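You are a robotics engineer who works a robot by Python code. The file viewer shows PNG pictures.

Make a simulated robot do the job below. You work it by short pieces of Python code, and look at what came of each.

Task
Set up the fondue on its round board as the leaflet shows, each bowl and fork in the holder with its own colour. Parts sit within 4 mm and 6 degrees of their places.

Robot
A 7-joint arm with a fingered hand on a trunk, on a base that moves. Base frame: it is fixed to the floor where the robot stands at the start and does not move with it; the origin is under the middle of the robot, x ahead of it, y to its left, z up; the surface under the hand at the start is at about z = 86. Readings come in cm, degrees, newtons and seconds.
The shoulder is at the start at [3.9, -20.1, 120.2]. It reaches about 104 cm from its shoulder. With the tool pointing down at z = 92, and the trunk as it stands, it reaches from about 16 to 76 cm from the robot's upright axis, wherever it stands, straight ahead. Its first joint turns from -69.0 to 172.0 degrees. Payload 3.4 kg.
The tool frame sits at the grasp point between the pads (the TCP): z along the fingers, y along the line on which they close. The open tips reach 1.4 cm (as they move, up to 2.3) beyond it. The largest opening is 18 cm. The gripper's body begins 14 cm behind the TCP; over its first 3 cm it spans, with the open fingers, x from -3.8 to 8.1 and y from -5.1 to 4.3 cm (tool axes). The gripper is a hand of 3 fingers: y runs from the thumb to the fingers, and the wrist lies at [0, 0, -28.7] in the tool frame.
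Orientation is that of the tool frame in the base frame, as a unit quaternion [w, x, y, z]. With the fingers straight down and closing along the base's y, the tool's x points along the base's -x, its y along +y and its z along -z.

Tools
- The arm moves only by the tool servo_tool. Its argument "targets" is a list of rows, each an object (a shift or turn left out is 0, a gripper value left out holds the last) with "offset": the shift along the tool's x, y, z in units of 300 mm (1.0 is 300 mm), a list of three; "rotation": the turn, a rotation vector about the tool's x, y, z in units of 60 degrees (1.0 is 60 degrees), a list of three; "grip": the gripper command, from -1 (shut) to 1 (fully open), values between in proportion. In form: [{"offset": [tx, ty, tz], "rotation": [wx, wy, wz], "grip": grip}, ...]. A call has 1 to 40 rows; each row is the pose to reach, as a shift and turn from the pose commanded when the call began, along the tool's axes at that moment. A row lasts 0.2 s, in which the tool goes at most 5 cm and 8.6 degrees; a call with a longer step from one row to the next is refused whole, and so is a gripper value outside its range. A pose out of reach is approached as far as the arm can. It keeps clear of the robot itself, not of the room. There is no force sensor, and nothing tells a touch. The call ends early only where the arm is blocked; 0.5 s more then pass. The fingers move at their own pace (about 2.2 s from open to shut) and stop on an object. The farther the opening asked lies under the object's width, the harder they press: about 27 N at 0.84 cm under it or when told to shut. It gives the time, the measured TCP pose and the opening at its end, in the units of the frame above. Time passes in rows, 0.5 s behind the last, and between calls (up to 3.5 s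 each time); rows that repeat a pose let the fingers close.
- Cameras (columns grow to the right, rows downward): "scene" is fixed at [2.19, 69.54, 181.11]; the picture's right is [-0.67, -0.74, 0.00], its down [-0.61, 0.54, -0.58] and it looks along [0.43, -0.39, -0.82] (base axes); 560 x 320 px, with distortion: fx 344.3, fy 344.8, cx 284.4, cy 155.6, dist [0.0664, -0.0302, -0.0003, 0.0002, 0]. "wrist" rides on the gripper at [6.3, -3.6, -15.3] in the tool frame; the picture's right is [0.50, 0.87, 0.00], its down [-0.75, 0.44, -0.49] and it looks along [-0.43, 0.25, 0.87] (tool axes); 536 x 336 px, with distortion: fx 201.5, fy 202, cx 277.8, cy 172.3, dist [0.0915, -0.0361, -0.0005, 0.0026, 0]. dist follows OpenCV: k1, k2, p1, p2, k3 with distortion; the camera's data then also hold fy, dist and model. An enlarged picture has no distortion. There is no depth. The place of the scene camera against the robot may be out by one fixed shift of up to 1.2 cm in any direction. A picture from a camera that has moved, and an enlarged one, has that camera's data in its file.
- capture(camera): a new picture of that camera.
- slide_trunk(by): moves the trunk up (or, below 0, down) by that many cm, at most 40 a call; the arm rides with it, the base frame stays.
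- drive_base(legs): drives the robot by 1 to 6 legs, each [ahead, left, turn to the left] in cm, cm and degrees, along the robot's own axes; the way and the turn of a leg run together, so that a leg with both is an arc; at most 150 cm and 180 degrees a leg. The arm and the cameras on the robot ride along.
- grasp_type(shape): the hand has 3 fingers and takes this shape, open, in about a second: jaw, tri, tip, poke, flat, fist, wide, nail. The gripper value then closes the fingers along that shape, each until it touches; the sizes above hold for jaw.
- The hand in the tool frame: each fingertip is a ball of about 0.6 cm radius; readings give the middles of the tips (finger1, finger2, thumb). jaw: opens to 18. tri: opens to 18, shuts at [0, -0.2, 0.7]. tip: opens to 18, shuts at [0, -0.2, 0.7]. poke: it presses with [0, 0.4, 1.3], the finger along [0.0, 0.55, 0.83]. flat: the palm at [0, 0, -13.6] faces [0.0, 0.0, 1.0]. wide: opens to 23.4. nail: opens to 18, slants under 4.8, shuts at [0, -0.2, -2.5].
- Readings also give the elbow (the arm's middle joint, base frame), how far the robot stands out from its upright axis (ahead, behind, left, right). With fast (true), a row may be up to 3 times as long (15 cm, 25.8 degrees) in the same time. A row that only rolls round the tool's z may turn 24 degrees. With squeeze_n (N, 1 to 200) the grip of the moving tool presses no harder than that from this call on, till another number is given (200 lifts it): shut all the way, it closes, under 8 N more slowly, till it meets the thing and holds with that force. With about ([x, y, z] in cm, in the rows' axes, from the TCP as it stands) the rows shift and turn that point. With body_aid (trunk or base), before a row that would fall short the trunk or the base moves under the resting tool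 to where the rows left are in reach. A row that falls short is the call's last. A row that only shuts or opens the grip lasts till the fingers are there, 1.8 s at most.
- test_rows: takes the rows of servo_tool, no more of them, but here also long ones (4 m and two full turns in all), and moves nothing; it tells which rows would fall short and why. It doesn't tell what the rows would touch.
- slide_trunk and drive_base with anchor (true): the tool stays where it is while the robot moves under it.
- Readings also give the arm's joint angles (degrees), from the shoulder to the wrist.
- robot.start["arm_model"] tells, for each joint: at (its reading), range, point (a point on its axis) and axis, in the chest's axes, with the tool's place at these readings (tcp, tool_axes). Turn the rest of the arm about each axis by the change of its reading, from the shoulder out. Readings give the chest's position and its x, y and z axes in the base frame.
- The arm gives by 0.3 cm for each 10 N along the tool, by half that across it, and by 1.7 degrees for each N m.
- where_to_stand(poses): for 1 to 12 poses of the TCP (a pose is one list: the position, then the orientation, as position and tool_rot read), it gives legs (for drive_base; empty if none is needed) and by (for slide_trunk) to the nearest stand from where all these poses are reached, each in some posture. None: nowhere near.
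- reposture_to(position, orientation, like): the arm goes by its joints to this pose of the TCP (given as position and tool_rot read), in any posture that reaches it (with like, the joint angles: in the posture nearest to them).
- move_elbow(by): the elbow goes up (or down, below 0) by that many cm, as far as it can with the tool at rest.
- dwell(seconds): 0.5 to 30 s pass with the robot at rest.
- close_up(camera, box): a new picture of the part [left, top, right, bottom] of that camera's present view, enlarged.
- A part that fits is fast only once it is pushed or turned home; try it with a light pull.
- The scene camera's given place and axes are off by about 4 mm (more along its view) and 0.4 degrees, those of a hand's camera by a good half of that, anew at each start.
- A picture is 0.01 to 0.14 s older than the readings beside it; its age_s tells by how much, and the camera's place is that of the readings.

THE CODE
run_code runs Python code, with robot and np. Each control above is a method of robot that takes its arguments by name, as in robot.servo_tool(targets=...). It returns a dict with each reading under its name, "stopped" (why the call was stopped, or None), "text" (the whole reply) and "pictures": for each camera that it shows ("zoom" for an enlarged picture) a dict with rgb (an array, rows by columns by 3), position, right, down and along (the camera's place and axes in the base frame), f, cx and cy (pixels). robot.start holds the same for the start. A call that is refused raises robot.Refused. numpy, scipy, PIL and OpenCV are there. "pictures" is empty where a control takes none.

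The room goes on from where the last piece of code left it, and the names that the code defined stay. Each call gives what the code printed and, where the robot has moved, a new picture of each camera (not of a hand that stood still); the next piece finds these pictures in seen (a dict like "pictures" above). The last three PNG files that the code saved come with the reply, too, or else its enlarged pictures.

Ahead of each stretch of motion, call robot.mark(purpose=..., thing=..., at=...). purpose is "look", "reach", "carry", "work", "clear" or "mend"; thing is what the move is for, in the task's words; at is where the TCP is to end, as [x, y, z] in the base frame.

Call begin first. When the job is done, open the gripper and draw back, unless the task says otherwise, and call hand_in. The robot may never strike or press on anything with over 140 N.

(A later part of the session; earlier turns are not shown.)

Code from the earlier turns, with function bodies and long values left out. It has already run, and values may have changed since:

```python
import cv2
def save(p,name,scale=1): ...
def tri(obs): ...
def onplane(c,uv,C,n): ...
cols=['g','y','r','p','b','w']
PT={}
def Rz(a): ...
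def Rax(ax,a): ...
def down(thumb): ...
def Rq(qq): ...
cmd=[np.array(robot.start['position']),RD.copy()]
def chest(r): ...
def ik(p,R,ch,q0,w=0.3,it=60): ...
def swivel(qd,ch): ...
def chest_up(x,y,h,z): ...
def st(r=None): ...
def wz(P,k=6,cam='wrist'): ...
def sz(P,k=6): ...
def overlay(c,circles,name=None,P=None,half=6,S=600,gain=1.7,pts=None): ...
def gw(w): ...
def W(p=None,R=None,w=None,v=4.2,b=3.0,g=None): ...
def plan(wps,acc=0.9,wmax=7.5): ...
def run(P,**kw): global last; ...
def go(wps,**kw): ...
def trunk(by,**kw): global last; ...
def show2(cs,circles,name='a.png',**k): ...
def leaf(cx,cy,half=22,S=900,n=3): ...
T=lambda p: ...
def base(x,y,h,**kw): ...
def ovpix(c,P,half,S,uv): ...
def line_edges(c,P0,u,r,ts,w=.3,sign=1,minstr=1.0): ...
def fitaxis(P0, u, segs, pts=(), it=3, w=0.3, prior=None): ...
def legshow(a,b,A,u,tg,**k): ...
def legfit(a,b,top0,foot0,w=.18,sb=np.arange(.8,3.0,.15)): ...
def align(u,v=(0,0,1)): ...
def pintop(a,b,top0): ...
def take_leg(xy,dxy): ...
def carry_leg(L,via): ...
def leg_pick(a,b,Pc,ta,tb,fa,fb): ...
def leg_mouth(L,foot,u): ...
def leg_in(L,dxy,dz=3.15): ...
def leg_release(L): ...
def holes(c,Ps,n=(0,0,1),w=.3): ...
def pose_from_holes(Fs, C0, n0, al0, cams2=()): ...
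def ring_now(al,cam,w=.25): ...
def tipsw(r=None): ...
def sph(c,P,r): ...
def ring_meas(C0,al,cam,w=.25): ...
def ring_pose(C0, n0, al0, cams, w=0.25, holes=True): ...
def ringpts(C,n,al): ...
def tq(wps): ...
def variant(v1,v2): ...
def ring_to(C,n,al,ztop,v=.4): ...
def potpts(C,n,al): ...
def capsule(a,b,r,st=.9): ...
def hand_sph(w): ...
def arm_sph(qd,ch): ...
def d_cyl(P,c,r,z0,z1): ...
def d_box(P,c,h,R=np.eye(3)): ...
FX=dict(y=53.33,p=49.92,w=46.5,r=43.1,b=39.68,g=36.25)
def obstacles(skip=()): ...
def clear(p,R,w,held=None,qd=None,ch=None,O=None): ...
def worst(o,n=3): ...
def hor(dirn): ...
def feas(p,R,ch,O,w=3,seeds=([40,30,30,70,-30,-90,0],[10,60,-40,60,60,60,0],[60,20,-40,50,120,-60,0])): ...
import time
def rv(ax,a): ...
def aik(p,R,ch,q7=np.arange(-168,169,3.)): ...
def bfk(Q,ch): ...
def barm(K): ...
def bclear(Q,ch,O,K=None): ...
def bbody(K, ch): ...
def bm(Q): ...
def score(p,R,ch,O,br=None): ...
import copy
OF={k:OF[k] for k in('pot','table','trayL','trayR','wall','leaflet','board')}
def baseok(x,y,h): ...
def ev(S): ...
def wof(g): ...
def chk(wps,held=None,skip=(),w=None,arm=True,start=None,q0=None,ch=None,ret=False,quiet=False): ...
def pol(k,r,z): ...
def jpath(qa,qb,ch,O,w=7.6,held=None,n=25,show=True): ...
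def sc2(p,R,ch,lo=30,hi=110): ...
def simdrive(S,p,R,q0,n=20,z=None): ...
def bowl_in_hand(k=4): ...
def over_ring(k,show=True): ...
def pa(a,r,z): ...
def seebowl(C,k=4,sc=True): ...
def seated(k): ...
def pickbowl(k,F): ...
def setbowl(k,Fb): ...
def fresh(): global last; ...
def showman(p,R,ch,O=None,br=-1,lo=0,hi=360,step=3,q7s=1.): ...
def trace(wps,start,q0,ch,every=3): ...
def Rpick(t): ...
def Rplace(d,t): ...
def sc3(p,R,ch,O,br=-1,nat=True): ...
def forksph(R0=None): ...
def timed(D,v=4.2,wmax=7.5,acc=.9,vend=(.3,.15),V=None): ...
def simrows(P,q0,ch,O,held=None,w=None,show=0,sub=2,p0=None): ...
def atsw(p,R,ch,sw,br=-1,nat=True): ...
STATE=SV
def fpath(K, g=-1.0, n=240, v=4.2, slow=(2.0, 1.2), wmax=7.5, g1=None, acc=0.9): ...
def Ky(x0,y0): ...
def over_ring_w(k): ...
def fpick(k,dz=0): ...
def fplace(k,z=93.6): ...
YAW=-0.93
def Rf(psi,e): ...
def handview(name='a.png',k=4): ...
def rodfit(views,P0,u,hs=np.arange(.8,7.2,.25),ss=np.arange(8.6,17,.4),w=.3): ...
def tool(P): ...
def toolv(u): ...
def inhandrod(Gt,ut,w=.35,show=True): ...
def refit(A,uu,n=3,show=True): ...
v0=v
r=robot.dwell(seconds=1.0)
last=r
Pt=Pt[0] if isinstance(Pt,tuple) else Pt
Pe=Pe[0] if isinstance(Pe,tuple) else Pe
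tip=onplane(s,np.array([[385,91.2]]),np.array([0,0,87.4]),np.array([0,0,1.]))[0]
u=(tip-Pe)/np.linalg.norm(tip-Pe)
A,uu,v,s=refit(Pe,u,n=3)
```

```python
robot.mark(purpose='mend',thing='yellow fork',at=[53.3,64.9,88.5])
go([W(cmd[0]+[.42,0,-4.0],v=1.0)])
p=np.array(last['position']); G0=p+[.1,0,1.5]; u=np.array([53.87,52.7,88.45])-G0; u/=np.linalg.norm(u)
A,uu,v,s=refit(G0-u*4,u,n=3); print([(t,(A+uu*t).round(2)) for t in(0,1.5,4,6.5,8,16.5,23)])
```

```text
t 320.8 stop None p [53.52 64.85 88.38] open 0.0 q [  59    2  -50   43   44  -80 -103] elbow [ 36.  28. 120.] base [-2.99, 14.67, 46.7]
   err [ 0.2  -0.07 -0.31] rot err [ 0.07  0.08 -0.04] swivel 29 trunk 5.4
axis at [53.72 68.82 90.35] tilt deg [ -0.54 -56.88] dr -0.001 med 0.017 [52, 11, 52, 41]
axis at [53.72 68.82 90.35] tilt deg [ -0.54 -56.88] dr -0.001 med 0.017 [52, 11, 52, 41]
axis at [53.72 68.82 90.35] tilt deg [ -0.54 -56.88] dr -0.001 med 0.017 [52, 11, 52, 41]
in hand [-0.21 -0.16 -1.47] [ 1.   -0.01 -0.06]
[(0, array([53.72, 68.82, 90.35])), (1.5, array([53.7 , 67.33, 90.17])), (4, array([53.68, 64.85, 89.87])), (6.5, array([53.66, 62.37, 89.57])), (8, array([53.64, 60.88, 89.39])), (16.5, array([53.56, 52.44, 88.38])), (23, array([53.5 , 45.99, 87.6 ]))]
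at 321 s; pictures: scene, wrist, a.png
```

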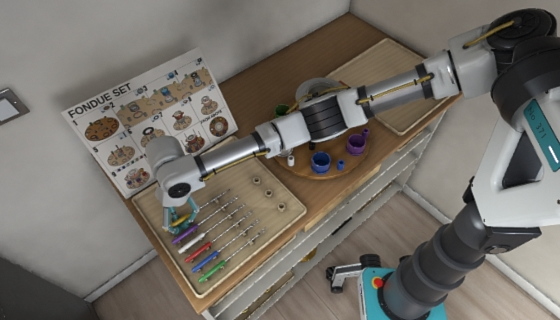

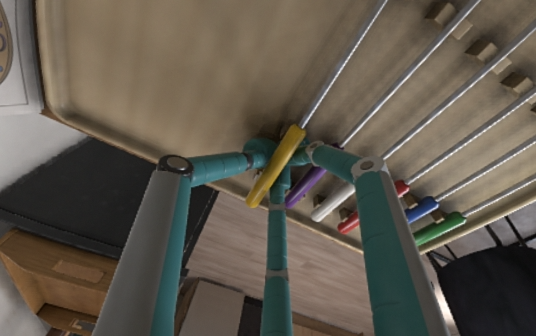

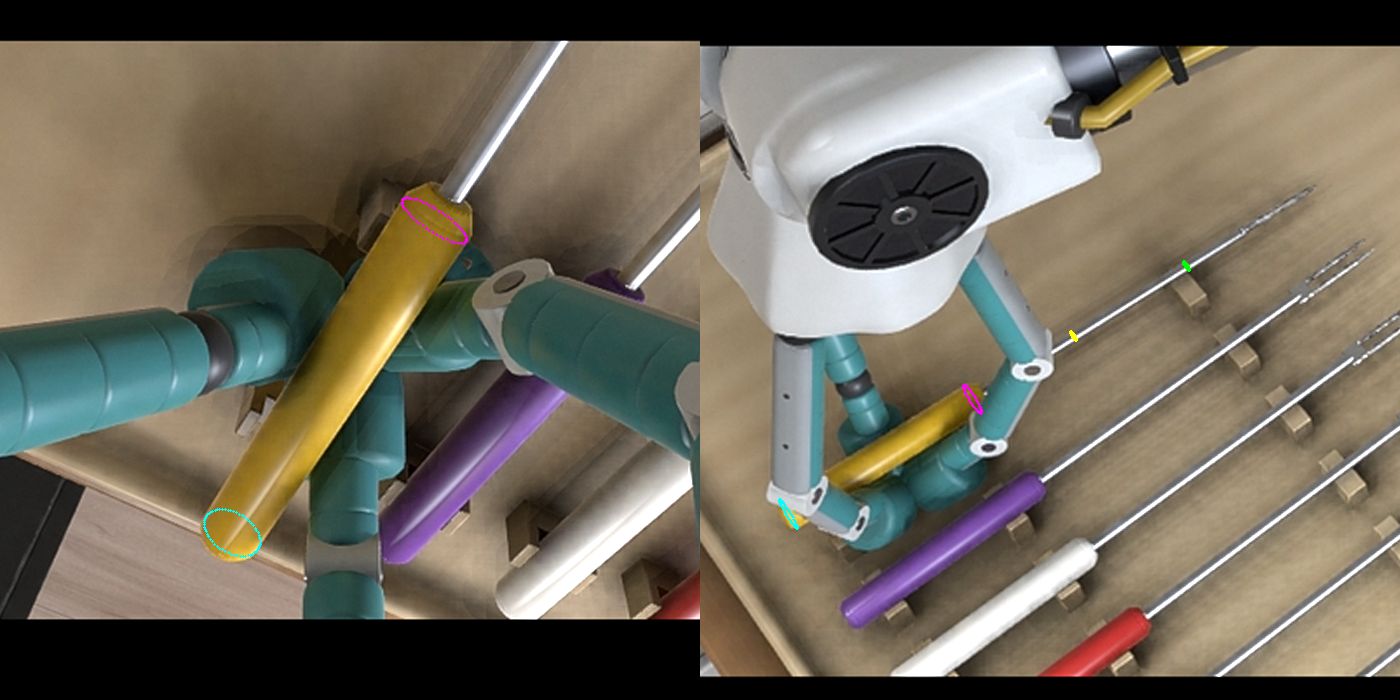

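```python
p0=cmd[0].copy(); R=cmd[1].copy()
rows=[(p0+[-.15,0,0],R,-1.),(p0+[-.28,0,0],R,-1.)]+[(p0+[-.28-.03*i,0,0],R,gw(w)) for i,w in enumerate((.45,.9,1.35,1.8,2.25,2.7))]
run(rows); print(last['fingertips'])
A,uu,v,s=refit(np.array([53.5,68.85,88.4]),Rz(YAW)@[0,-1,0],n=3); print([(t,(A+uu*t).round(2)) for t in(0,1.5,4,6.5,8,16.5,23)])
```

```text
t 324.2 stop None p [53.07 64.74 88.57] open 2.67 q [  58    3  -49   45   44  -80 -102] elbow [ 36.  27. 120.] base [-2.99, 14.66, 46.7]
   err [ 0.18 -0.18 -0.12] rot err [-0.02  0.17 -0.11] swivel 30 trunk 5.4
[[2.05, 1.09, 0.72], [-1.67, 0.88, 0.81], [0.04, -1.97, 0.73]]
axis at [53.46 68.85 88.29] tilt deg [ -1.12 -57.28] dr 0.001 med 0.015 [52, 13, 51, 40]
axis at [53.46 68.85 88.29] tilt deg [ -1.12 -57.28] dr 0.002 med 0.015 [52, 13, 51, 41]
axis at [53.46 68.85 88.29] tilt deg [ -1.12 -57.28] dr 0.002 med 0.015 [52, 13, 51, 41]
in hand [-0.02 -0.31  0.26] [ 0.98  0.   -0.18]
[(0, array([53.46, 68.85, 88.29])), (1.5, array([53.43, 67.35, 88.3 ])), (4, array([53.38, 64.85, 88.31])), (6.5, array([53.33, 62.35, 88.33])), (8, array([53.3 , 60.85, 88.34])), (16.5, array([53.14, 52.35, 88.39])), (23, array([53.01, 45.85, 88.43]))]
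at 324 s; pictures: scene, wrist, a.png
```

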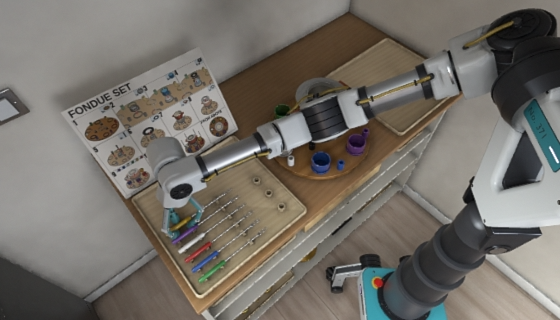

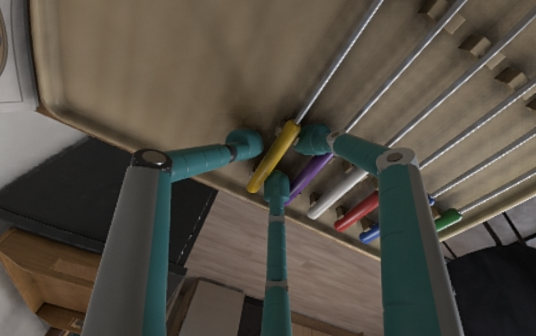

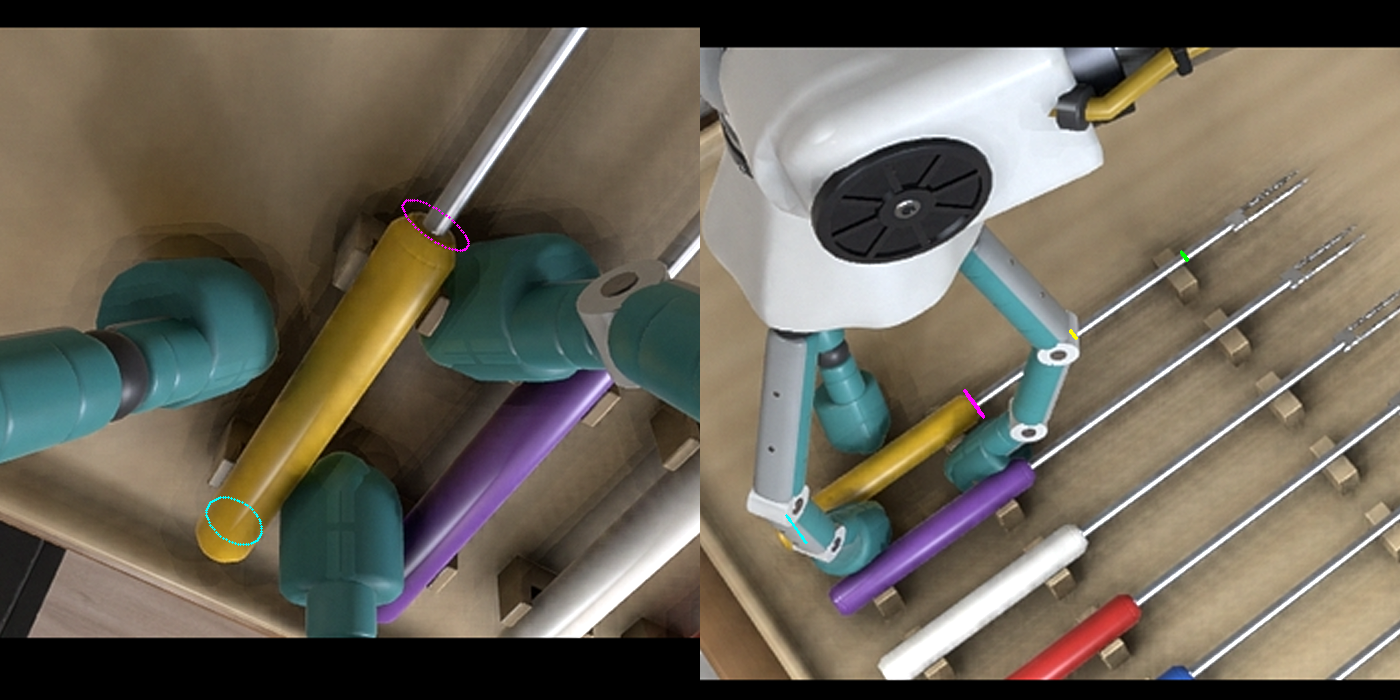

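```python
BETA=50; ZB=.35; FLOOR=87.15
def RB_(tilt,thumb=330,yaw=YAW): return Rz(yaw)@Rax([1,0,0],tilt)@down(thumb)     # tilt: wrist toward -y
def bpick(k,thumb=330,sf=13.5,r0=1.5,up=0,yend=69.1):
    R=RB_(90-BETA,thumb); c=np.cos(np.radians(BETA)); s_=np.sin(np.radians(BETA))
    Cc=np.array([FX[k]-.1,yend-sf+.5*r0*s_,FLOOR+.6+.5*r0*c+up]); return Cc-R[:,2]*ZB,R
def bplace(k,thumb=330,z=101.6): return np.r_[PT[k+'S'][:2],z],RB_(0,thumb,-1)
print(bpick('y'))
SV=copy.deepcopy(STATE)
for k in cols: STATE['fork'][k]='set' if k in 'yrpg' else 'x'
OG={k:v for k,v in obstacles().items() if k in('pot','collar','handles','table','trayL','wall','leaflet','yfork','rfork','pfork','gfork')}; STATE=SV
chn=chest(last); ch143=(chn[0]+[0,0,5],chn[1])
for nm,ch in(('138',chn),('143',ch143)):
    print(nm)
    for k in 'yrpgbw':
        o=[]
        for P in(bpick(k),bplace(k),bplace(k,z=108)):
            s_,qq,sw=sc3(*P,ch,OF); o.append('%d/%d %s'%(s_,sw,None if qq is None else np.round(qq).astype(int)))
        print('  ',k,o)
```

```text
(array([53.23, 55.95, 88.5 ]), array([[-0.51, -0.86,  0.01],
       [-0.66,  0.4 ,  0.64],
       [-0.56,  0.32, -0.77]]))
138
   y ['30/9 [ 22   9 -11  90  33 -74 -90]', '30/96 [ 16  89 -27 110  85 -79 -82]', '10/70 [   2   74    8  111   78 -104  -84]']
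   r ['30/11 [ 13   9 -21 103  26 -73 -78]', '24/247 [102   3 112 110 -94 -65 148]', '22/248 [ 107    1  106  111 -101  -69  150]']
   p ['30/10 [ 18   9 -14  95  31 -74 -86]', '7/203 [136  13 136 136 -95 -22 132]', '5/246 [111 -14 110 138 -94 -66 138]']
   g ['30/9 [  8   7 -27 109  19 -73 -72]', '29/88 [ 67  72 -75 109  81 -86 -66]', '18/80 [ 64  72 -61 110  84 -96 -66]']
   b ['30/12 [ 10   9 -25 107  23 -73 -74]', '-9/0 None', '-9/0 None']
   w ['30/11 [ 15   9 -17  99  28 -74 -82]', '13/73 [  43   63  -50  130   72 -100  -44]', '7/69 [  48   62  -44  132   81 -107  -42]']
143
   y ['30/8 [ 21   8 -11  83  33 -68 -94]', '30/85 [ -2  77  -7 107  75 -85 -84]', '20/77 [ -4  76   4 110  77 -95 -84]']
   r ['30/10 [ 11   7 -20  97  25 -67 -82]', '23/261 [ 87   0 107 108 -81 -75 148]', '24/253 [ 99   1 107 110 -92 -71 148]']
   p ['30/9 [ 17   8 -14  88  31 -68 -90]', '10/210 [123  14 136 133 -79 -30 118]', '7/214 [130   5 131 137 -95 -33 134]']
   g ['30/10 [  6   7 -27 103  19 -66 -74]', '30/92 [ 66  71 -81 107  79 -79 -66]', '27/87 [ 67  72 -73 109  82 -88 -66]']
   b ['30/10 [  8   7 -24 100  22 -66 -78]', '-9/0 None', '-9/0 None']
   w ['30/10 [ 14   7 -17  93  28 -67 -86]', '16/73 [ 37  61 -51 127  66 -96 -46]', '13/80 [ 56  67 -64 131  77 -94 -42]']
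at 324 s; pictures: none, as the robot has not moved
```

```python
SF_=11.3; ZP=88.2+SF_-.4+ZB
def sc4(p,R,ch,O,lo=25,hi=110):
    Q=aik(p,R,ch,np.arange(-168,169,2.)); Q=Q[(Q[:,5]<0)&(Q[:,3]>25)&(Q[:,1]<90)]
    if not len(Q): return -9,None,0
    K=bfk(Q,ch); s=np.minimum(np.minimum(np.minimum(bm(Q),30),90-Q[:,1]),np.minimum(bclear(Q,ch,O,K)*5,bbody(K,ch)*5)); s[(K['sw']<lo)|(K['sw']>hi)]=-9; j=s.argmax(); return s[j],Q[j],K['sw'][j]
RD_={}; t=time.time()
for S in [(x,y,h,143) for x in(-22,-18,-14,-10,-6,-2,2) for y in(14,20,26,32,38,44,50) for h in(-10,0,10,20,30,40,50) if baseok(x,y,h)]:
    ch=chest_up(*S); RD_[S]=[sc4(*bpick(k,sf=SF_),ch,OG if k in 'wb' else OF) for k in 'ywg']+[sc4(*bplace(k,z=ZP+4.5),ch,OF) for k in 'yrpgbw']
print(time.time()-t)
for S in sorted(RD_,key=lambda S:-min(r[0] for r in RD_[S]))[:16]: print(S,['%d/%d/%d'%(r[0],r[2],r[1][6]) for r in RD_[S]])
```

```text
9.013388395309448
(-22, 26, 40, 143) ['30/108/-122', '30/108/-96', '30/25/-92', '27/62/-130', '17/71/-118', '19/75/-98', '27/74/-108', '16/78/-74', '24/83/-78']
(-22, 32, 40, 143) ['30/108/-120', '30/106/-96', '30/25/-96', '25/75/-138', '18/69/-126', '16/76/-106', '24/69/-112', '17/77/-82', '21/74/-84']
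(-18, 26, 30, 143) ['30/105/-118', '30/104/-90', '30/28/-88', '28/75/-122', '20/71/-114', '19/75/-94', '26/74/-104', '15/78/-70', '30/89/-74']
(-18, 38, 30, 143) ['30/106/-116', '30/108/-94', '30/25/-98', '27/61/-138', '19/68/-130', '19/79/-110', '30/102/-110', '15/78/-86', '22/83/-84']
(-6, 50, 0, 143) ['30/106/-116', '30/105/-96', '30/27/-104', '26/57/-146', '30/109/-138', '17/70/-124', '30/104/-114', '15/76/-98', '29/87/-90']
(-14, 44, 20, 143) ['30/107/-116', '30/104/-94', '30/28/-100', '27/59/-142', '20/74/-134', '18/79/-116', '30/105/-112', '15/76/-92', '24/91/-86']
(-14, 26, 20, 143) ['29/95/-114', '30/109/-88', '30/27/-86', '27/75/-118', '23/75/-110', '17/78/-90', '30/104/-100', '15/74/-68', '30/86/-72']
(-18, 32, 30, 143) ['30/108/-116', '30/105/-90', '30/27/-92', '30/108/-128', '19/68/-122', '21/76/-102', '30/107/-106', '14/76/-78', '27/89/-78']
(-22, 20, 50, 143) ['30/102/-114', '30/105/-86', '30/28/-86', '23/62/-120', '19/69/-112', '14/74/-92', '26/87/-100', '14/70/-70', '21/76/-74']
(-2, 50, -10, 143) ['30/108/-116', '30/99/-94', '30/26/-104', '26/60/-144', '27/80/-138', '22/78/-122', '28/81/-114', '14/76/-98', '30/100/-88']
(-10, 26, 10, 143) ['19/90/-112', '30/71/-86', '30/36/-80', '25/70/-116', '30/88/-106', '18/78/-88', '30/102/-98', '14/74/-66', '30/90/-70']
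(-14, 50, 30, 143) ['30/108/-116', '30/29/-112', '30/25/-108', '26/61/-146', '18/59/-146', '14/66/-130', '22/78/-116', '14/72/-104', '16/70/-96']
(-10, 44, 10, 143) ['30/108/-114', '30/102/-90', '30/28/-98', '28/74/-136', '23/86/-130', '17/71/-116', '30/84/-110', '13/69/-92', '30/91/-84']
(-14, 38, 20, 143) ['30/109/-114', '30/103/-88', '30/25/-96', '30/95/-130', '21/71/-126', '19/75/-108', '26/76/-108', '13/73/-84', '30/92/-80']
(-14, 32, 20, 143) ['30/105/-112', '30/107/-86', '30/27/-90', '26/72/-124', '21/72/-118', '17/72/-100', '26/75/-104', '13/72/-76', '29/85/-76']
(-22, 26, 50, 143) ['30/106/-112', '30/109/-86', '30/27/-90', '22/61/-126', '21/76/-118', '14/69/-102', '23/77/-104', '13/75/-76', '17/76/-78']
at 324 s; pictures: none, as the robot has not moved
```

```python
LG=SF_-.4
HV=np.array([[0,0,ZB+LG-s,r] for s,r in [(s,.62) for s in np.linspace(.6,7.4,8)]+[(s,.45) for s in np.linspace(8.5,22.6,12)]])
def bpath(K,g=-1.,n=240,v=4.2,slow=(2.0,1.2),g1=None,thumb=330,gspan=(.2,.7),acc=.9):
    # K rows: x,y,z (middle of the tips), tilt, [thumb]
    from scipy.interpolate import BSpline
    K=np.array([list(k)+[thumb]*(5-len(k)) for k in K],float); m=len(K); d=min(3,m-1); L=np.r_[0,np.cumsum(np.linalg.norm(np.diff(K*[1,1,1,.3,.3],axis=0),axis=1)**.5)]; L/=L[-1]
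    kn=np.r_[[0]*(d+1),[L[j:j+d].mean() for j in range(1,m-d)],[1]*(d+1)]; X=BSpline(kn,K,d)(np.linspace(0,1,n)); D=[]
    for i,x in enumerate(X): R=RB_(x[3],x[4]); D.append((x[:3]-R[:,2]*ZB,R,g if g1 is None else g+(g1-g)*min(1,max(0,(i/n-gspan[0])/(gspan[1]-gspan[0])))))
    s=np.r_[0,np.cumsum(np.linalg.norm(np.diff(X[:,:3],axis=0),axis=1))]; V=np.minimum(v,np.minimum(slow[0]*.5+s*.6,slow[1]*.5+(s[-1]-s)*.45))
    return timed(D,v,7.5,acc,V=V)
ZC=88.2+LG; ZH=ZC+3.1+.9; ZT=ZC+6.2
VIA=dict(y=[(60,45),(70,25),(69,10)],r=[(42,42),(33,20),(33,0),(47,-9)],p=[(44,42),(34,20),(35,5)],g=[(52,45),(61,28)],b=[(39,45),(36,24)],w=[(47,48),(47.5,33)])
def Kcarry(k,C0):
    s=PT[k+'S']; V=VIA[k]; n=len(V)
    return [[*C0,40],[C0[0],C0[1]+.5,C0[2]+3,36]]+[[x,y,ZT-(1 if i==0 else 0),(18 if i==0 else 0)] for i,(x,y) in enumerate(V)]+[[s[0],s[1],ZH+1.5,0],[s[0],s[1],ZH,0]]
def Kback(k,k2,C1):
    s=PT[k+'S']; V=VIA[k][::-1]; out=dict(y=-30,r=210,p=210,g=90,b=90,w=90)[k]; e=np.array([np.cos(np.radians(out)),np.sin(np.radians(out))])
    return [[s[0],s[1],ZC,0],[*(s[:2]+e*3),ZC+1,0],[*(s[:2]+e*8),ZC+2,0]]+[[x,y,ZC+3,(25 if i==len(V)-2 else 5)] for i,(x,y) in enumerate(V[1:])]+[[C1[0],C1[1]-1,C1[2]+7,40],[C1[0],C1[1],C1[2]+3,40],[*C1,40]]
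def cycle(S,order='yrpgbw',sw0=50,show=0):
    global STATE
    SV=copy.deepcopy(STATE); ch=chest_up(*S); qd=atsw(*bpick(order[0],sf=SF_),ch,sw0)
    try:
        for i,k in enumerate(order):
            p,R=bpick(k,sf=SF_); C=p+R[:,2]*ZB; C0=np.array([C[0],69.1-LG*np.cos(np.radians(45)),88.45+LG*np.sin(np.radians(45))]); STATE['fork'][k]='hand'; O=obstacles()
            for t in np.linspace(0,1,5): qd,_=ik(p+(C0-C)*t,R,ch,qd)
            print(k,'carry',end=' '); qd,res,inf=simrows(bpath(Kcarry(k,C0)),qd,ch,O,HV,.3,show=show,sub=1); print('        max q2 %.0f'%inf['Q'][:,1].max(),'min q6 %.0f'%inf['Q'][:,5].min())
            for z in np.linspace(ZH,ZC,3): qd,_=ik(np.r_[PT[k+'S'][:2],z+ZB],RB_(0),ch,qd)
            if i+1<len(order):
                p,R=bpick(order[i+1],sf=SF_); print(k,'back ',end=' '); qd,res,inf=simrows(bpath(Kback(k,order[i+1],p+R[:,2]*ZB)),qd,ch,obstacles((order[i+1]+'fork','trayL','table')),None,2.5,show=show,sub=1)
            STATE['fork'][k]='set'
    finally: STATE=SV
for S in[(-14,26,20,143),(-10,30,10,143)]:
    print(S); cycle(S)
```

```text
(-14, 26, 20, 143)
y carry 20 rows; yS/held@19 0.9, trayL/held@0 1.0, table/held@0 1.7, pfork/held@0 2.2, ybowl/held@19 2.8, gbowl/held@14 3.1 | fails 4 margin 6 body 19 maxstep 29 q [  81   41  -91   53   89  -80 -117] sw 94
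        max q2 41 min q6 -85
y back  23 rows; bfork/pad@21 -0.8, wfork/pad@21 -0.6, gfork/mid@22 1.8, pfork/mid@22 2.1, pot/prox@0 4.4, ybowl/pad@0 6.1 | fails 7 margin 32 body 23 maxstep 11 q [ 55  20 -85  76  71 -37 -77] sw 74
r carry 26 rows; rS/held@25 0.9, trayL/held@0 1.0, table/held@0 1.7, handles/mid@25 1.7, rbowl/held@21 2.1, bfork/held@1 2.1 | fails 0 margin 8 body 21 maxstep 8 q [  76   69  -88   90   85  -79 -108] sw 95
        max q2 88 min q6 -83
r back  26 rows; wfork/pad@24 -0.8, handles/mid@0 -0.1, pot/mid@0 1.8, collar/prox@0 4.8, bfork/mid@25 4.9, stand/pad@0 5.0 | fails 0 margin 10 body 21 maxstep 9 q [ 59  13 -81  57  88 -40 -98] sw 76
p carry 21 rows; pS/held@20 0.9, trayL/held@0 1.0, wfork/held@2 1.6, table/held@0 1.7, pbowl/held@17 2.0, bbowl/held@12 2.9 | fails 0 margin 11 body 22 maxstep 7 q [ 77  83 -95 124  79 -76 -86] sw 98
        max q2 83 min q6 -82
p back  22 rows; bfork/pad@20 -0.6, pot/mid@7 3.6, wfork/mid@21 5.3, handles/mid@0 5.5, pbowl/pad@0 6.1, collar/prox@7 6.3 | fails 0 margin 10 body 22 maxstep 5 q [ 55  24 -93  88  56 -34 -58] sw 77
g carry 17 rows; bfork/held@2 0.7, gS/held@16 0.9, trayL/held@0 1.0, table/held@0 1.7, gbowl/held@16 2.8, pot/mid@16 3.3 | fails 0 margin 34 body 25 maxstep 5 q [  82   33  -94   62   88  -80 -100] sw 94
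        max q2 33 min q6 -81
g back  17 rows; wfork/mid@16 2.1, pot/prox@0 2.2, handles/mid@0 4.1, collar/prox@0 5.2, stand/pad@0 5.2, gbowl/pad@0 6.5 | fails 0 margin 37 body 24 maxstep 7 q [ 57  22 -92  83  65 -33 -66] sw 79
b carry 17 rows; bS/held@16 0.9, trayL/held@0 1.0, table/held@0 1.7, bbowl/held@13 2.3, pot/mid@16 3.3, board/held@16 3.9 | fails 0 margin 15 body 23 maxstep 5 q [ 80  65 -98 129  76 -80 -64] sw 94
        max q2 65 min q6 -81
b back  17 rows; pot/mid@0 1.8, collar/prox@0 4.8, stand/pad@0 5.0, bbowl/pad@0 6.2, bS/pad@0 6.9, handles/prox@0 7.5 | fails 0 margin 17 body 23 maxstep 8 q [ 60  17 -88  68  83 -35 -86] sw 81
w carry 14 rows; wS/held@13 0.9, trayL/held@0 1.0, table/held@0 1.7, handles/pad@13 2.5, wbowl/held@13 2.8, board/held@13 3.9 | fails 0 margin 35 body 25 maxstep 6 q [ 84  44 -98 101  83 -79 -71] sw 95
        max q2 44 min q6 -80
(-10, 30, 10, 143)
y carry 20 rows; yS/held@19 0.9, trayL/held@0 1.0, table/held@0 1.7, pfork/held@0 2.2, ybowl/held@19 2.8, gbowl/held@14 3.1 | fails 0 margin 24 body 18 maxstep 7 q [  71   33  -68   55   71  -90 -120] sw 69
        max q2 33 min q6 -91
y back  23 rows; bfork/pad@21 -0.8, wfork/pad@21 -0.6, gfork/mid@22 1.8, pfork/mid@22 2.1, pot/prox@0 4.4, ybowl/pad@0 6.1 | fails 6 margin 6 body 21 maxstep 31 q [ 55  16 -89  81  68 -38 -77] sw 73
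r carry 26 rows; rS/held@25 0.9, trayL/held@0 1.0, table/held@0 1.7, handles/mid@25 1.7, rbowl/held@21 2.1, bfork/held@1 2.1 | fails 0 margin 7 body 18 maxstep 8 q [  78   62  -91   90   85  -79 -111] sw 94
        max q2 81 min q6 -83
r back  26 rows; wfork/pad@24 -0.8, handles/mid@0 -0.1, pot/mid@0 1.8, collar/prox@0 4.8, bfork/mid@25 4.9, stand/pad@0 5.0 | fails 0 margin 9 body 19 maxstep 8 q [ 58  10 -85  64  84 -40 -95] sw 75
p carry 21 rows; pS/held@20 0.9, trayL/held@0 1.0, wfork/held@2 1.6, table/held@0 1.7, pbowl/held@17 2.0, bbowl/held@12 2.9 | fails 0 margin 9 body 19 maxstep 7 q [ 79  77 -97 124  78 -77 -90] sw 97
        max q2 77 min q6 -82
p back  22 rows; bfork/pad@20 -0.6, pot/mid@7 3.6, wfork/mid@21 5.3, handles/mid@0 5.5, pbowl/pad@0 6.1, collar/prox@7 6.3 | fails 0 margin 9 body 20 maxstep 6 q [ 53  20 -95  93  54 -36 -59] sw 74
g carry 17 rows; bfork/held@2 0.7, gS/held@16 0.9, trayL/held@0 1.0, table/held@0 1.7, gbowl/held@16 2.8, pot/mid@16 3.3 | fails 0 margin 34 body 20 maxstep 5 q [  83   27  -95   66   87  -80 -100] sw 94
        max q2 27 min q6 -81
g back  17 rows; wfork/mid@16 2.1, pot/prox@0 2.2, handles/mid@0 4.1, collar/prox@0 5.2, stand/pad@0 5.2, gbowl/pad@0 6.5 | fails 0 margin 37 body 22 maxstep 6 q [ 55  18 -94  88  62 -35 -67] sw 76
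b carry 17 rows; bS/held@16 0.9, trayL/held@0 1.0, table/held@0 1.7, bbowl/held@13 2.3, pot/mid@16 3.3, board/held@16 3.9 | fails 0 margin 13 body 19 maxstep 5 q [ 80  60 -98 131  75 -80 -66] sw 93
        max q2 60 min q6 -82
b back  17 rows; pot/mid@0 1.8, collar/prox@0 4.8, stand/pad@0 5.0, bbowl/pad@0 6.2, bS/pad@0 6.9, handles/prox@0 7.5 | fails 0 margin 15 body 19 maxstep 8 q [ 58  14 -90  74  78 -37 -84] sw 77
w carry 14 rows; wS/held@13 0.9, trayL/held@0 1.0, table/held@0 1.7, handles/pad@13 2.5, wbowl/held@13 2.8, board/held@13 3.9 | fails 0 margin 34 body 23 maxstep 6 q [ 83  38 -97 104  82 -80 -72] sw 93
        max q2 38 min q6 -81
at 324 s; pictures: none, as the robot has not moved
```

```python
VIA['y']=[(60,45),(68,26),(68,10)]; VIA['r']=[(42,42),(33,20),(33,-1),(47,-11)]
for S in[(-6,29,4,143),(-8,25,8,143)]:
    print(S); cycle(S,sw0=60)
```

```text
(-6, 29, 4, 143)
y carry 20 rows; yS/held@19 0.9, trayL/held@0 1.0, table/held@0 1.7, pfork/held@0 2.2, gbowl/held@14 2.4, ybowl/held@19 2.8 | fails 0 margin 23 body 18 maxstep 4 q [  77   32  -84   64   81  -85 -113] sw 84
        max q2 32 min q6 -86
y back  23 rows; bfork/pad@21 -0.8, wfork/pad@21 -0.6, gfork/mid@22 1.8, pfork/mid@22 2.1, pot/prox@0 4.4, ybowl/pad@0 6.1 | fails 0 margin 28 body 17 maxstep 14 q [ 49  10 -85  83  61 -43 -76] sw 63
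r carry 26 rows; rS/held@25 0.9, trayL/held@0 1.0, table/held@0 1.7, handles/mid@25 1.7, bfork/held@1 2.1, wfork/held@0 2.2 | fails 0 margin 4 body 14 maxstep 8 q [  72   58  -82   96   80  -84 -107] sw 88
        max q2 77 min q6 -89
r back  26 rows; wfork/pad@24 -0.8, handles/mid@0 -0.1, pot/mid@0 1.8, collar/prox@0 4.8, bfork/mid@25 4.9, stand/pad@0 5.0 | fails 0 margin 5 body 15 maxstep 8 q [ 53   4 -82  67  74 -44 -91] sw 64
p carry 21 rows; pS/held@20 0.9, trayL/held@0 1.0, wfork/held@2 1.6, table/held@0 1.7, pbowl/held@17 2.0, bbowl/held@12 2.9 | fails 0 margin 6 body 15 maxstep 7 q [ 69  71 -86 128  75 -82 -87] sw 91
        max q2 71 min q6 -89
p back  22 rows; bfork/pad@20 -0.6, pot/mid@7 3.6, wfork/mid@21 5.3, handles/mid@0 5.5, pbowl/pad@0 6.1, collar/prox@7 6.3 | fails 0 margin 6 body 16 maxstep 5 q [ 46  13 -89  94  49 -44 -63] sw 61
g carry 17 rows; bfork/held@2 0.7, gS/held@16 0.9, trayL/held@0 1.0, table/held@0 1.7, gbowl/held@16 2.8, pot/mid@16 3.3 | fails 0 margin 28 body 16 maxstep 5 q [ 77  23 -86  72  79 -86 -96] sw 83
        max q2 23 min q6 -87
g back  17 rows; wfork/mid@16 2.1, pot/prox@0 2.2, handles/mid@0 4.1, collar/prox@0 5.2, stand/pad@0 5.2, gbowl/pad@0 6.5 | fails 0 margin 32 body 18 maxstep 5 q [ 47  12 -87  89  55 -44 -70] sw 61
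b carry 17 rows; bS/held@16 0.9, trayL/held@0 1.0, table/held@0 1.7, bbowl/held@13 2.3, pot/mid@16 3.3, board/held@16 3.9 | fails 0 margin 10 body 15 maxstep 5 q [ 68  53 -86 134  71 -89 -65] sw 83
        max q2 53 min q6 -91
b back  17 rows; pot/mid@0 1.8, collar/prox@0 4.8, stand/pad@0 5.0, bbowl/pad@0 6.2, bS/pad@0 6.9, handles/prox@0 7.5 | fails 0 margin 13 body 15 maxstep 8 q [ 51   7 -83  76  67 -44 -84] sw 62
w carry 14 rows; wS/held@13 0.9, trayL/held@0 1.0, table/held@0 1.7, handles/pad@13 2.5, wbowl/held@13 2.8, board/held@13 3.9 | fails 0 margin 24 body 18 maxstep 6 q [ 73  31 -86 107  75 -90 -70] sw 81
        max q2 31 min q6 -91
(-8, 25, 8, 143)
y carry 20 rows; yS/held@19 0.9, trayL/held@0 1.0, table/held@0 1.7, pfork/held@0 2.2, gbowl/held@14 2.4, ybowl/held@19 2.8 | fails 0 margin 18 body 16 maxstep 5 q [  74   31  -77   62   76  -88 -112] sw 77
        max q2 31 min q6 -89
y back  23 rows; bfork/pad@21 -0.8, wfork/pad@21 -0.6, gfork/mid@22 1.8, pfork/mid@22 2.1, pot/prox@0 4.4, ybowl/pad@0 6.1 | fails 18 margin 0 body 10 maxstep 59 q [  63  -23 -147    2  164  -56 -131] sw 275
r carry 26 rows; rS/held@25 0.9, trayL/held@0 1.0, table/held@0 1.7, handles/mid@25 1.7, bfork/held@1 2.1, wfork/held@0 2.2 | fails 26 margin 0 body 12 maxstep 7 q [  77  -23 -147    2  119 -115 -119] sw 306
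        max q2 -23 min q6 -115
r back  26 rows; wfork/pad@24 -0.8, handles/mid@0 -0.1, pot/mid@0 1.8, collar/prox@0 4.8, bfork/mid@25 4.9, stand/pad@0 5.0 | fails 26 margin 0 body 11 maxstep 59 q [  64  -23  -89    2  124  -52 -140] sw 240
p carry 21 rows; pS/held@20 0.9, trayL/held@0 1.0, wfork/held@2 1.6, table/held@0 1.7, pbowl/held@17 2.0, bbowl/held@12 2.9 | fails 21 margin 0 body 12 maxstep 48 q [  71  -23 -147    2  122 -106 -115] sw 302
        max q2 -23 min q6 -109
p back  22 rows; bfork/pad@20 -0.6, pot/mid@7 3.6, wfork/mid@21 5.3, handles/mid@0 5.5, pbowl/pad@0 6.1, collar/prox@7 6.3 | fails 22 margin 0 body 9 maxstep 5 q [  60  -23 -147    2  164  -59 -132] sw 274
g carry 17 rows; bfork/held@2 0.7, gS/held@16 0.9, trayL/held@0 1.0, table/held@0 1.7, gbowl/held@16 2.8, pot/mid@16 3.3 | fails 17 margin 0 body 11 maxstep 6 q [  79  -23 -147    2  130  -87 -115] sw 301
        max q2 -23 min q6 -88
g back  17 rows; wfork/mid@16 2.1, pot/prox@0 2.2, handles/mid@0 4.1, collar/prox@0 5.2, stand/pad@0 5.2, gbowl/pad@0 6.5 | fails 17 margin 0 body 10 maxstep 6 q [  62  -23 -147    2  164  -57 -131] sw 274
b carry 17 rows; bS/held@16 0.9, trayL/held@0 1.0, table/held@0 1.7, bbowl/held@13 2.3, pot/mid@16 3.3, board/held@16 3.9 | fails 17 margin 0 body 12 maxstep 5 q [  74  -23 -147    2  136 -105 -116] sw 295
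        max q2 -23 min q6 -106
b back  17 rows; pot/mid@0 1.8, collar/prox@0 4.8, stand/pad@0 5.0, bbowl/pad@0 6.2, bS/pad@0 6.9, handles/prox@0 7.5 | fails 17 margin 0 body 10 maxstep 59 q [  63  -23  -88    2  124  -54 -141] sw 238
w carry 14 rows; wS/held@13 0.9, trayL/held@0 1.0, table/held@0 1.7, handles/pad@13 2.5, wbowl/held@13 2.8, board/held@13 3.9 | fails 14 margin 0 body 12 maxstep 45 q [  79  -23 -147    2  141  -96 -116] sw 294
        max q2 -23 min q6 -96
at 324 s; pictures: none, as the robot has not moved
```

```python
ch=chest(last); qn=np.array(last['joint angles'])
pk,Rk=bpick('y',sf=SF_,yend=69.45); pk[0]=53.28+(pk[0]-(FX['y']-.1)); print(pk)
wp=[W(cmd[0]+[0,0,3.5],v=1.5,b=1.2),W(pk+[0,1.5,6],Rk,w=1.8,b=2.5),W(pk+[0,0,2.6],v=1.5)]
SV=copy.deepcopy(STATE)
qd,res,inf=simrows(plan(wp),qn,ch,obstacles(),show=2); print(tq(wp))
qd,_=ik(pk,Rk,ch,qd); print(worst(clear(pk,Rk,1.8,None,qd,ch,obstacles()),8))
C=pk+Rk[:,2]*ZB; C0=np.array([C[0],69.45-LG*np.cos(np.radians(45)),88.45+LG*np.sin(np.radians(45))])
for t in np.linspace(0,1,5): qd,_=ik(pk+(C0-C)*t,Rk,ch,qd)
qd,res,inf=simrows(bpath(Kcarry('y',C0)),qd,ch,obstacles(('yfork',)),HV,.3,show=2)
```

```text
[53.28 58.5  88.5 ]
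    0 [53. 65. 89.] z [ 0.   0.2 -1. ] x [-0.  -1.  -0.2] [  59    3  -49   45   44  -81 -103] sw 30 E [ 36.  27. 120.] pfork/pad -0.4, yfork/pad 0.0 
    2 [53. 65. 92.] z [-0.   0.2 -1. ] x [-0.  -1.  -0.2] [  58    5  -48   51   44  -84 -100] sw 31 E [ 37.  26. 120.] pfork/pad 1.2, yfork/pad 1.3 
    4 [53. 64. 93.] z [-0.   0.3 -1. ] x [-0.1 -1.  -0.3] [ 53   9 -43  62  43 -84 -94] sw 31 E [ 38.  23. 117.] pfork/pad 1.5, yfork/pad 1.7 
    6 [53. 62. 93.] z [-0.   0.4 -0.9] x [-0.3 -0.9 -0.4] [ 44  14 -36  76  42 -81 -86] sw 29 E [ 38.  17. 113.] pfork/pad 2.1, yfork/pad 2.3 
    8 [53. 61. 94.] z [-0.   0.6 -0.8] x [-0.4 -0.7 -0.5] [ 36  17 -30  86  41 -75 -79] sw 27 E [ 37.  13. 110.] pot/elbow 0.8, pfork/pad 2.9 
    10 [53. 59. 93.] z [ 0.   0.6 -0.8] x [-0.5 -0.7 -0.6] [ 29  18 -26  90  40 -70 -76] sw 26 E [ 35.  10. 108.] pot/elbow 1.5, pfork/pad 2.1 
    12 [53. 58. 91.] z [ 0.   0.6 -0.8] x [-0.5 -0.7 -0.6] [ 28  19 -26  90  40 -68 -77] sw 26 E [ 35.   9. 107.] pfork/pad 0.4, yfork/pad 0.9 
13 rows; pfork/pad@0 -0.4, yfork/pad@0 0.0, trayL/pad@0 0.2, pot/elbow@8 0.8, table/pad@0 0.9, wfork/pad@0 3.0 | fails 0 margin 26 body 19 maxstep 7 q [ 28  19 -26  90  40 -68 -77] sw 26
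every row is in reach
trayL/pad -0.9, yfork/dist -0.4, pfork/dist -0.4, table/pad -0.3, pot/fore 1.6, wfork/mid 2.1, handles/fore 4.5, collar/fore 5.0
    0 [53. 61. 97.] z [ 0.   0.6 -0.8] x [-0.5 -0.7 -0.5] [ 34  17 -27  90  40 -75 -73] sw 25 E [ 36.  12. 109.] pot/elbow 1.0, trayL/held 1.0 
    2 [ 55.  59. 100.] z [ 0.   0.6 -0.8] x [-0.5 -0.7 -0.5] [ 37  19 -27  92  42 -83 -72] sw 27 E [ 38.  12. 111.] pot/elbow 0.4, collar/elbow 2.5 
    4 [ 57.  52. 102.] z [ 0.   0.4 -0.9] x [-0.5 -0.8 -0.4] [ 39  24 -25  95  46 -94 -71] sw 30 E [ 41.  10. 113.] pot/elbow 0.7, collar/elbow 1.3 
    6 [ 60.  45. 104.] z [ 0.   0.3 -0.9] x [-0.5 -0.8 -0.3] [  41   30  -23   97   50 -104  -72] sw 33 E [ 43.   8. 115.] collar/elbow 1.9, pot/elbow 2.3 
    8 [ 63.  38. 105.] z [ 0.   0.2 -1. ] x [-0.5 -0.8 -0.2] [  42   35  -22   97   53 -111  -75] sw 36 E [ 45.   5. 116.] collar/elbow 3.7, pot/elbow 4.2 
    10 [ 66.  30. 105.] z [ 0.   0.1 -1. ] x [-0.5 -0.9 -0.1] [  41   43  -22   97   57 -115  -78] sw 42 E [ 46.   1. 118.] pot/elbow 6.7, collar/elbow 6.8 
    12 [ 68.  22. 106.] z [ 0.  0. -1.] x [-0.5 -0.9 -0. ] [  37   51  -19   99   61 -115  -81] sw 48 E [ 46.  -5. 120.] gS/held 4.6, gbowl/held 4.6 
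    14 [ 68.  14. 106.] z [ 0.  0. -1.] x [-0.5 -0.9 -0. ] [  26   60  -10  103   66 -113  -84] sw 55 E [ 45. -12. 122.] gbowl/held 2.4, pot/mid 5.4 
    16 [ 67.   9. 105.] z [ 0.  0. -1.] x [-0.5 -0.9  0. ] [  11   65    2  108   69 -110  -86] sw 60 E [ 43. -17. 123.] yS/held 2.8, gbowl/held 4.8 
    18 [ 66.   7. 104.] z [ 0.  0. -1.] x [-0.5 -0.9  0. ] [   3   65    8  110   69 -108  -87] sw 61 E [ 41. -19. 123.] yS/held 1.4, ybowl/held 3.0 
    19 [ 66.   6. 103.] z [ 0.  0. -1.] x [-0.5 -0.9  0. ] [   3   64    8  110   69 -108  -88] sw 61 E [ 41. -19. 122.] yS/held 0.9, ybowl/held 2.8 
20 rows; pot/elbow@3 0.3, yS/held@19 0.9, trayL/held@0 1.0, collar/elbow@4 1.3, table/held@0 1.7, pfork/held@0 2.3 | fails 0 margin 0 body 22 maxstep 7 q [   3   64    8  110   69 -108  -88] sw 61
at 324 s; pictures: scene, wrist
```

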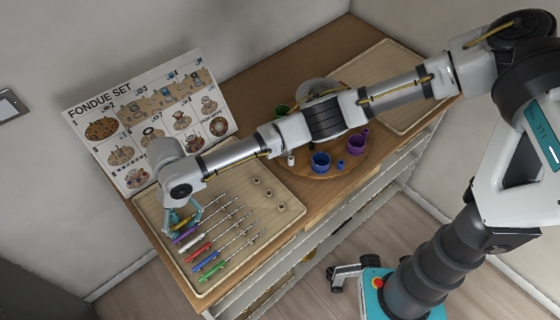

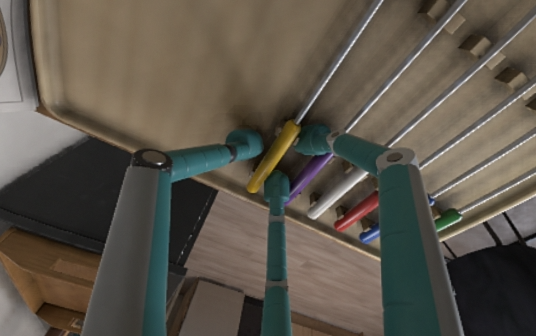

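```python
def Kback(k,k2,C1):
    s=PT[k+'S']; V=VIA[k][::-1]; out=dict(y=90,r=330,p=210,g=90,b=90,w=90)[k]; e=np.array([np.cos(np.radians(out)),np.sin(np.radians(out))])
    K=[[s[0],s[1],ZC,0],[*(s[:2]+e*3),ZC+1,0],[*(s[:2]+e*7),ZC+2,0]]
    if k=='r': K=[[s[0],s[1],ZC,0],[*(s[:2]+[-2,-2.2]),ZC+.5,0],[*(s[:2]+[-6,-6.5]),ZC+2,0]]
    return K+[[x,y,ZC+3,(25 if i==len(V)-2 else 5)] for i,(x,y) in enumerate(V[1:])]+[[C1[0],C1[1]-1,C1[2]+7,40],[C1[0],C1[1],C1[2]+3,40],[*C1,40]]
ch5=(ch[0]+[0,0,5],ch[1]); pv=pk+[0,0,9]
qd=chk([W(pv,Rk,w=1.8)],start=(cmd[0]+[0,0,5],cmd[1],2.7),ch=ch5)
x0,y0,h0=last['robot x, y, heading']; O=obstacles()
for S in[(-10,32,6,143)]:
    q2=qd.copy()
    for t in np.linspace(0,1,13)[1:]:
        c_=chest_up(x0+(S[0]-x0)*t,y0+(S[1]-y0)*t,h0+(S[2]-h0)*t,143.1); q2,ok=ik(pv,Rk,c_,q2)
        if round(t*12)%3==0: print(np.round(q2).astype(int),ok,'sw %.0f'%bfk(q2,c_)['sw'][0],worst(clear(pv,Rk,1.8,None,q2,c_,O),2))
    q2,ok=ik(pk,Rk,c_,q2); print('at pick',np.round(q2).astype(int),bfk(q2,c_)['sw'],bfk(q2,c_)['E'],bclear(q2[None],c_,OF))
    cycle(S,sw0=bfk(q2,c_)['sw'][0])
```

```text
10 rows; pfork/pad@0 2.7, yfork/pad@0 2.8, pot/elbow@7 3.7, wfork/pad@0 4.6, trayL/pad@0 4.6, table/pad@0 5.2 | ik fails 0 margin 26 q [ 28  20 -27  91  41 -69 -76]
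[ 33  15 -32  86  44 -70 -82] True sw 26 pfork/pad 6.6, pot/elbow 6.7
[ 37  10 -36  80  48 -70 -89] True sw 26 pfork/pad 6.6, yfork/pad 6.7
[ 42   4 -40  73  52 -71 -96] True sw 25 pfork/pad 6.6, yfork/pad 6.7
[  47   -3  -44   63   57  -71 -105] True sw 25 pfork/pad 6.6, yfork/pad 6.7
at pick [  47   -7  -45   46   60  -61 -117] [21.31] [[ 22.15  21.87 119.03]] [15.31]
y carry 20 rows; yS/held@19 0.9, trayL/held@0 1.0, table/held@0 1.7, pfork/held@0 2.2, gbowl/held@14 2.4, ybowl/held@19 2.8 | fails 0 margin 17 body 13 maxstep 6 q [  68   23  -52   45   55  -94 -129] sw 44
        max q2 23 min q6 -95
y back  21 rows; bfork/pad@19 -0.8, wfork/pad@19 -0.6, gfork/mid@20 1.8, pot/mid@2 2.1, pfork/mid@20 2.1, collar/prox@3 5.0 | fails 0 margin 23 body 13 maxstep 7 q [  31    2  -48   78   49  -66 -100] sw 24
r carry 26 rows; rS/held@25 0.9, trayL/held@0 1.0, table/held@0 1.7, handles/mid@25 1.7, bfork/held@1 2.1, wfork/held@0 2.2 | fails 0 margin 1 body 14 maxstep 9 q [  47   46  -38   84   59 -103 -122] sw 55
        max q2 67 min q6 -114
r back  27 rows; wfork/pad@25 -0.8, handles/mid@0 0.1, pot/prox@0 1.9, bfork/mid@26 4.9, collar/prox@0 5.0, stand/pad@0 5.1 | fails 0 margin 9 body 17 maxstep 9 q [  41   -1  -49   61   58  -62 -108] sw 28
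p carry 21 rows; pS/held@20 0.9, trayL/held@0 1.0, wfork/held@2 1.6, table/held@0 1.7, pbowl/held@17 2.0, bbowl/held@12 2.9 | fails 0 margin 1 body 18 maxstep 7 q [  27   60  -32  120   67 -102 -100] sw 67
        max q2 61 min q6 -114
p back  22 rows; bfork/pad@20 -0.6, pot/mid@6 3.4, wfork/mid@21 5.3, handles/mid@0 5.5, pbowl/pad@0 6.1, collar/prox@7 6.2 | fails 0 margin 9 body 13 maxstep 5 q [ 26   7 -55  91  44 -65 -90] sw 28
g carry 17 rows; bfork/held@2 0.7, gS/held@16 0.9, trayL/held@0 1.0, table/held@0 1.7, gbowl/held@16 2.8, pot/mid@16 3.3 | fails 0 margin 13 body 14 maxstep 4 q [  64   16  -55   59   55  -99 -111] sw 48
        max q2 17 min q6 -102
g back  17 rows; wfork/mid@16 2.1, pot/prox@0 2.2, handles/mid@0 4.1, collar/prox@0 5.2, stand/pad@0 5.2, gbowl/pad@0 6.5 | fails 0 margin 19 body 14 maxstep 7 q [ 29   5 -53  85  47 -65 -94] sw 27
b carry 17 rows; bS/held@16 0.9, trayL/held@0 1.0, table/held@0 1.7, bbowl/held@13 2.3, pot/mid@16 3.3, board/held@16 3.9 | fails 0 margin 0 body 14 maxstep 6 q [  35   45  -45  128   61 -111  -81] sw 57
        max q2 45 min q6 -115
b back  17 rows; pot/mid@0 1.8, collar/prox@0 4.8, stand/pad@0 5.0, bbowl/pad@0 6.2, bS/pad@0 6.9, handles/prox@0 7.5 | fails 0 margin 5 body 16 maxstep 8 q [  37    2  -52   71   55  -62 -102] sw 30
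w carry 14 rows; wS/held@13 0.9, trayL/held@0 1.0, table/held@0 1.7, handles/pad@13 2.5, wbowl/held@13 2.8, board/held@13 3.9 | fails 0 margin 3 body 15 maxstep 6 q [  50   25  -53  100   56 -110  -86] sw 49
        max q2 25 min q6 -112
at 324 s; pictures: none, as the robot has not moved
```

```python
robot.mark(purpose='mend',thing='yellow fork',at=[float(v) for v in pk])
trunk(5)
r=robot.move_elbow(by=4); last=r; st(r); print('swivel',swivel(np.array(r['joint angles']),chest(r)))
wp=[W(pv,Rk,w=1.8)]; qd,res=chk(wp,ret=True); t=tq(wp); print(t); assert 'every row' in t and min(v[0] for v in res.values())>2
go(wp)
SD=(-9,32,6,143)
r=base(*SD[:3],anchor=True); print(r['stopped'])
```

```text
expected [52.89 64.92 93.69]
t 325.5 stop None p [53.01 64.85 93.49] open 2.52 q [  57    1  -45   44   39  -82 -104] elbow [ 35.  28. 124.] base [-2.99, 14.66, 46.7]
t 326.9 stop None p [53.02 64.82 93.5 ] open 2.52 q [ 66   9 -75  49  66 -72 -94] elbow [ 40.  26. 128.] base [-2.99, 14.67, 46.7]
swivel 63.76614941018085
10 rows; pfork/pad@0 2.6, yfork/pad@0 2.6, trayL/pad@0 4.4, wfork/pad@0 4.5, table/pad@0 5.1, rfork/pad@0 7.4 | ik fails 0 margin 33 q [ 44  38 -60  93  53 -50 -57]
every row is in reach
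t 329.3 stop None p [53.34 58.35 97.65] open 1.88 q [ 44  39 -61  94  52 -50 -55] elbow [ 45.   4. 121.] base [-3.0, 14.67, 46.7]
   err [ 0.06 -0.15  0.15] rot err [-0.2  -0.04 -0.07] swivel 63 trunk 0.4
t 335.3 stop None p [52.94 58.91 97.58] open 1.88 q [ 57   9 -70  71  75 -56 -93] elbow [ 29.  13. 123.] base [-8.92, 31.47, 6.9]
   swivel 59
None
at 335 s; pictures: scene, wrist
```

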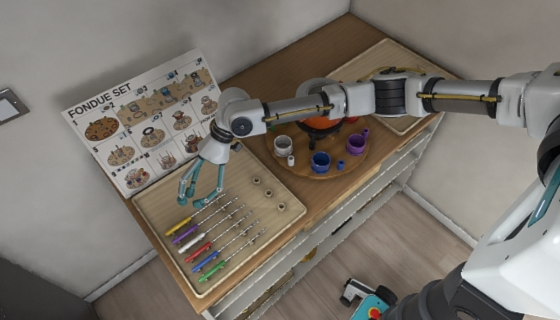

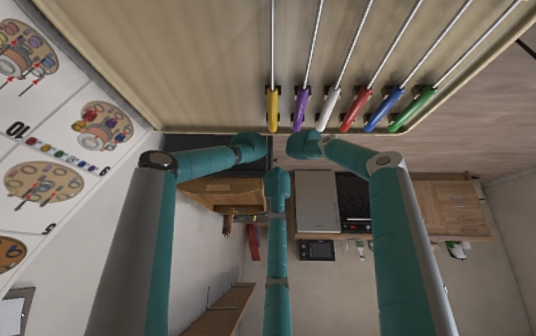

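```python
robot.mark(purpose='reach',thing='yellow fork',at=[float(v) for v in pk])
go([W(pk+[0,0,2.2],Rk,v=2)])
def lyingfork(A,uu):
    p=np.array(last['position']); v=wz(A+uu*8,2.6); s=sz(A+uu*10,5)
    for w_ in(.35,.2): A,uu=rodfit([v,s],A,uu,ss=np.arange(8.6,19,.4),w=w_)
    return A,uu,v,s
def tipsW(dz=ZB-.7):
    p=np.array(last['position']); R=Rq(last['tool_rot']); return [p+R@(np.array(t)+[0,0,dz]) for t in last['fingertips']]
def tipview(A,uu,name='a.png',half=3.2):
    T=tipsW(); P=np.mean(T,0); v=wz(P,5); s=sz(P,6)
    save(np.hstack([overlay(c,[(t,.6,c['along']) for t in T],P=P,half=half,S=700,gain=1.5,pts=[A+uu*t for t in np.arange(8,16,.5)]) for c in (v,s)]),name)
    for n,t in zip(('f1','f2','th'),T):
        d=t-A; s_=d@uu; e=d-uu*s_; print('  ',n,'station %.2f side %.2f height %.2f dist %.2f'%(s_,e[0],e[2],np.linalg.norm(e)))
    return v,s
A,uu,v,s=lyingfork(np.array([53.46,69.45,88.45]),Rz(YAW)@[0,-1,0]); tipview(A,uu);
```

```text
t 337.4 stop None p [53.27 58.5  90.67] open 1.88 q [  53    5  -70   61   76  -52 -101] elbow [ 27.  15. 121.] base [-8.92, 31.46, 7.0]
   err [-0.01  0.   -0.03] rot err [0.2  0.06 0.31] swivel 57 trunk 0.5
axis at [53.71 69.42 87.84] tilt deg [ -2.15 -57.21] dr -0.002 med 0.020 [52, 38, 52, 52]
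axis at [53.7  69.42 87.86] tilt deg [ -2.07 -57.22] dr -0.003 med 0.020 [52, 36, 52, 52]
   f1 station 11.39 side -1.35 height 1.61 dist 2.10
   f2 station 9.65 side -0.07 height 3.17 dist 3.17
   th station 11.30 side 1.42 height 1.61 dist 2.15
at 337 s; pictures: scene, wrist, a.png
```

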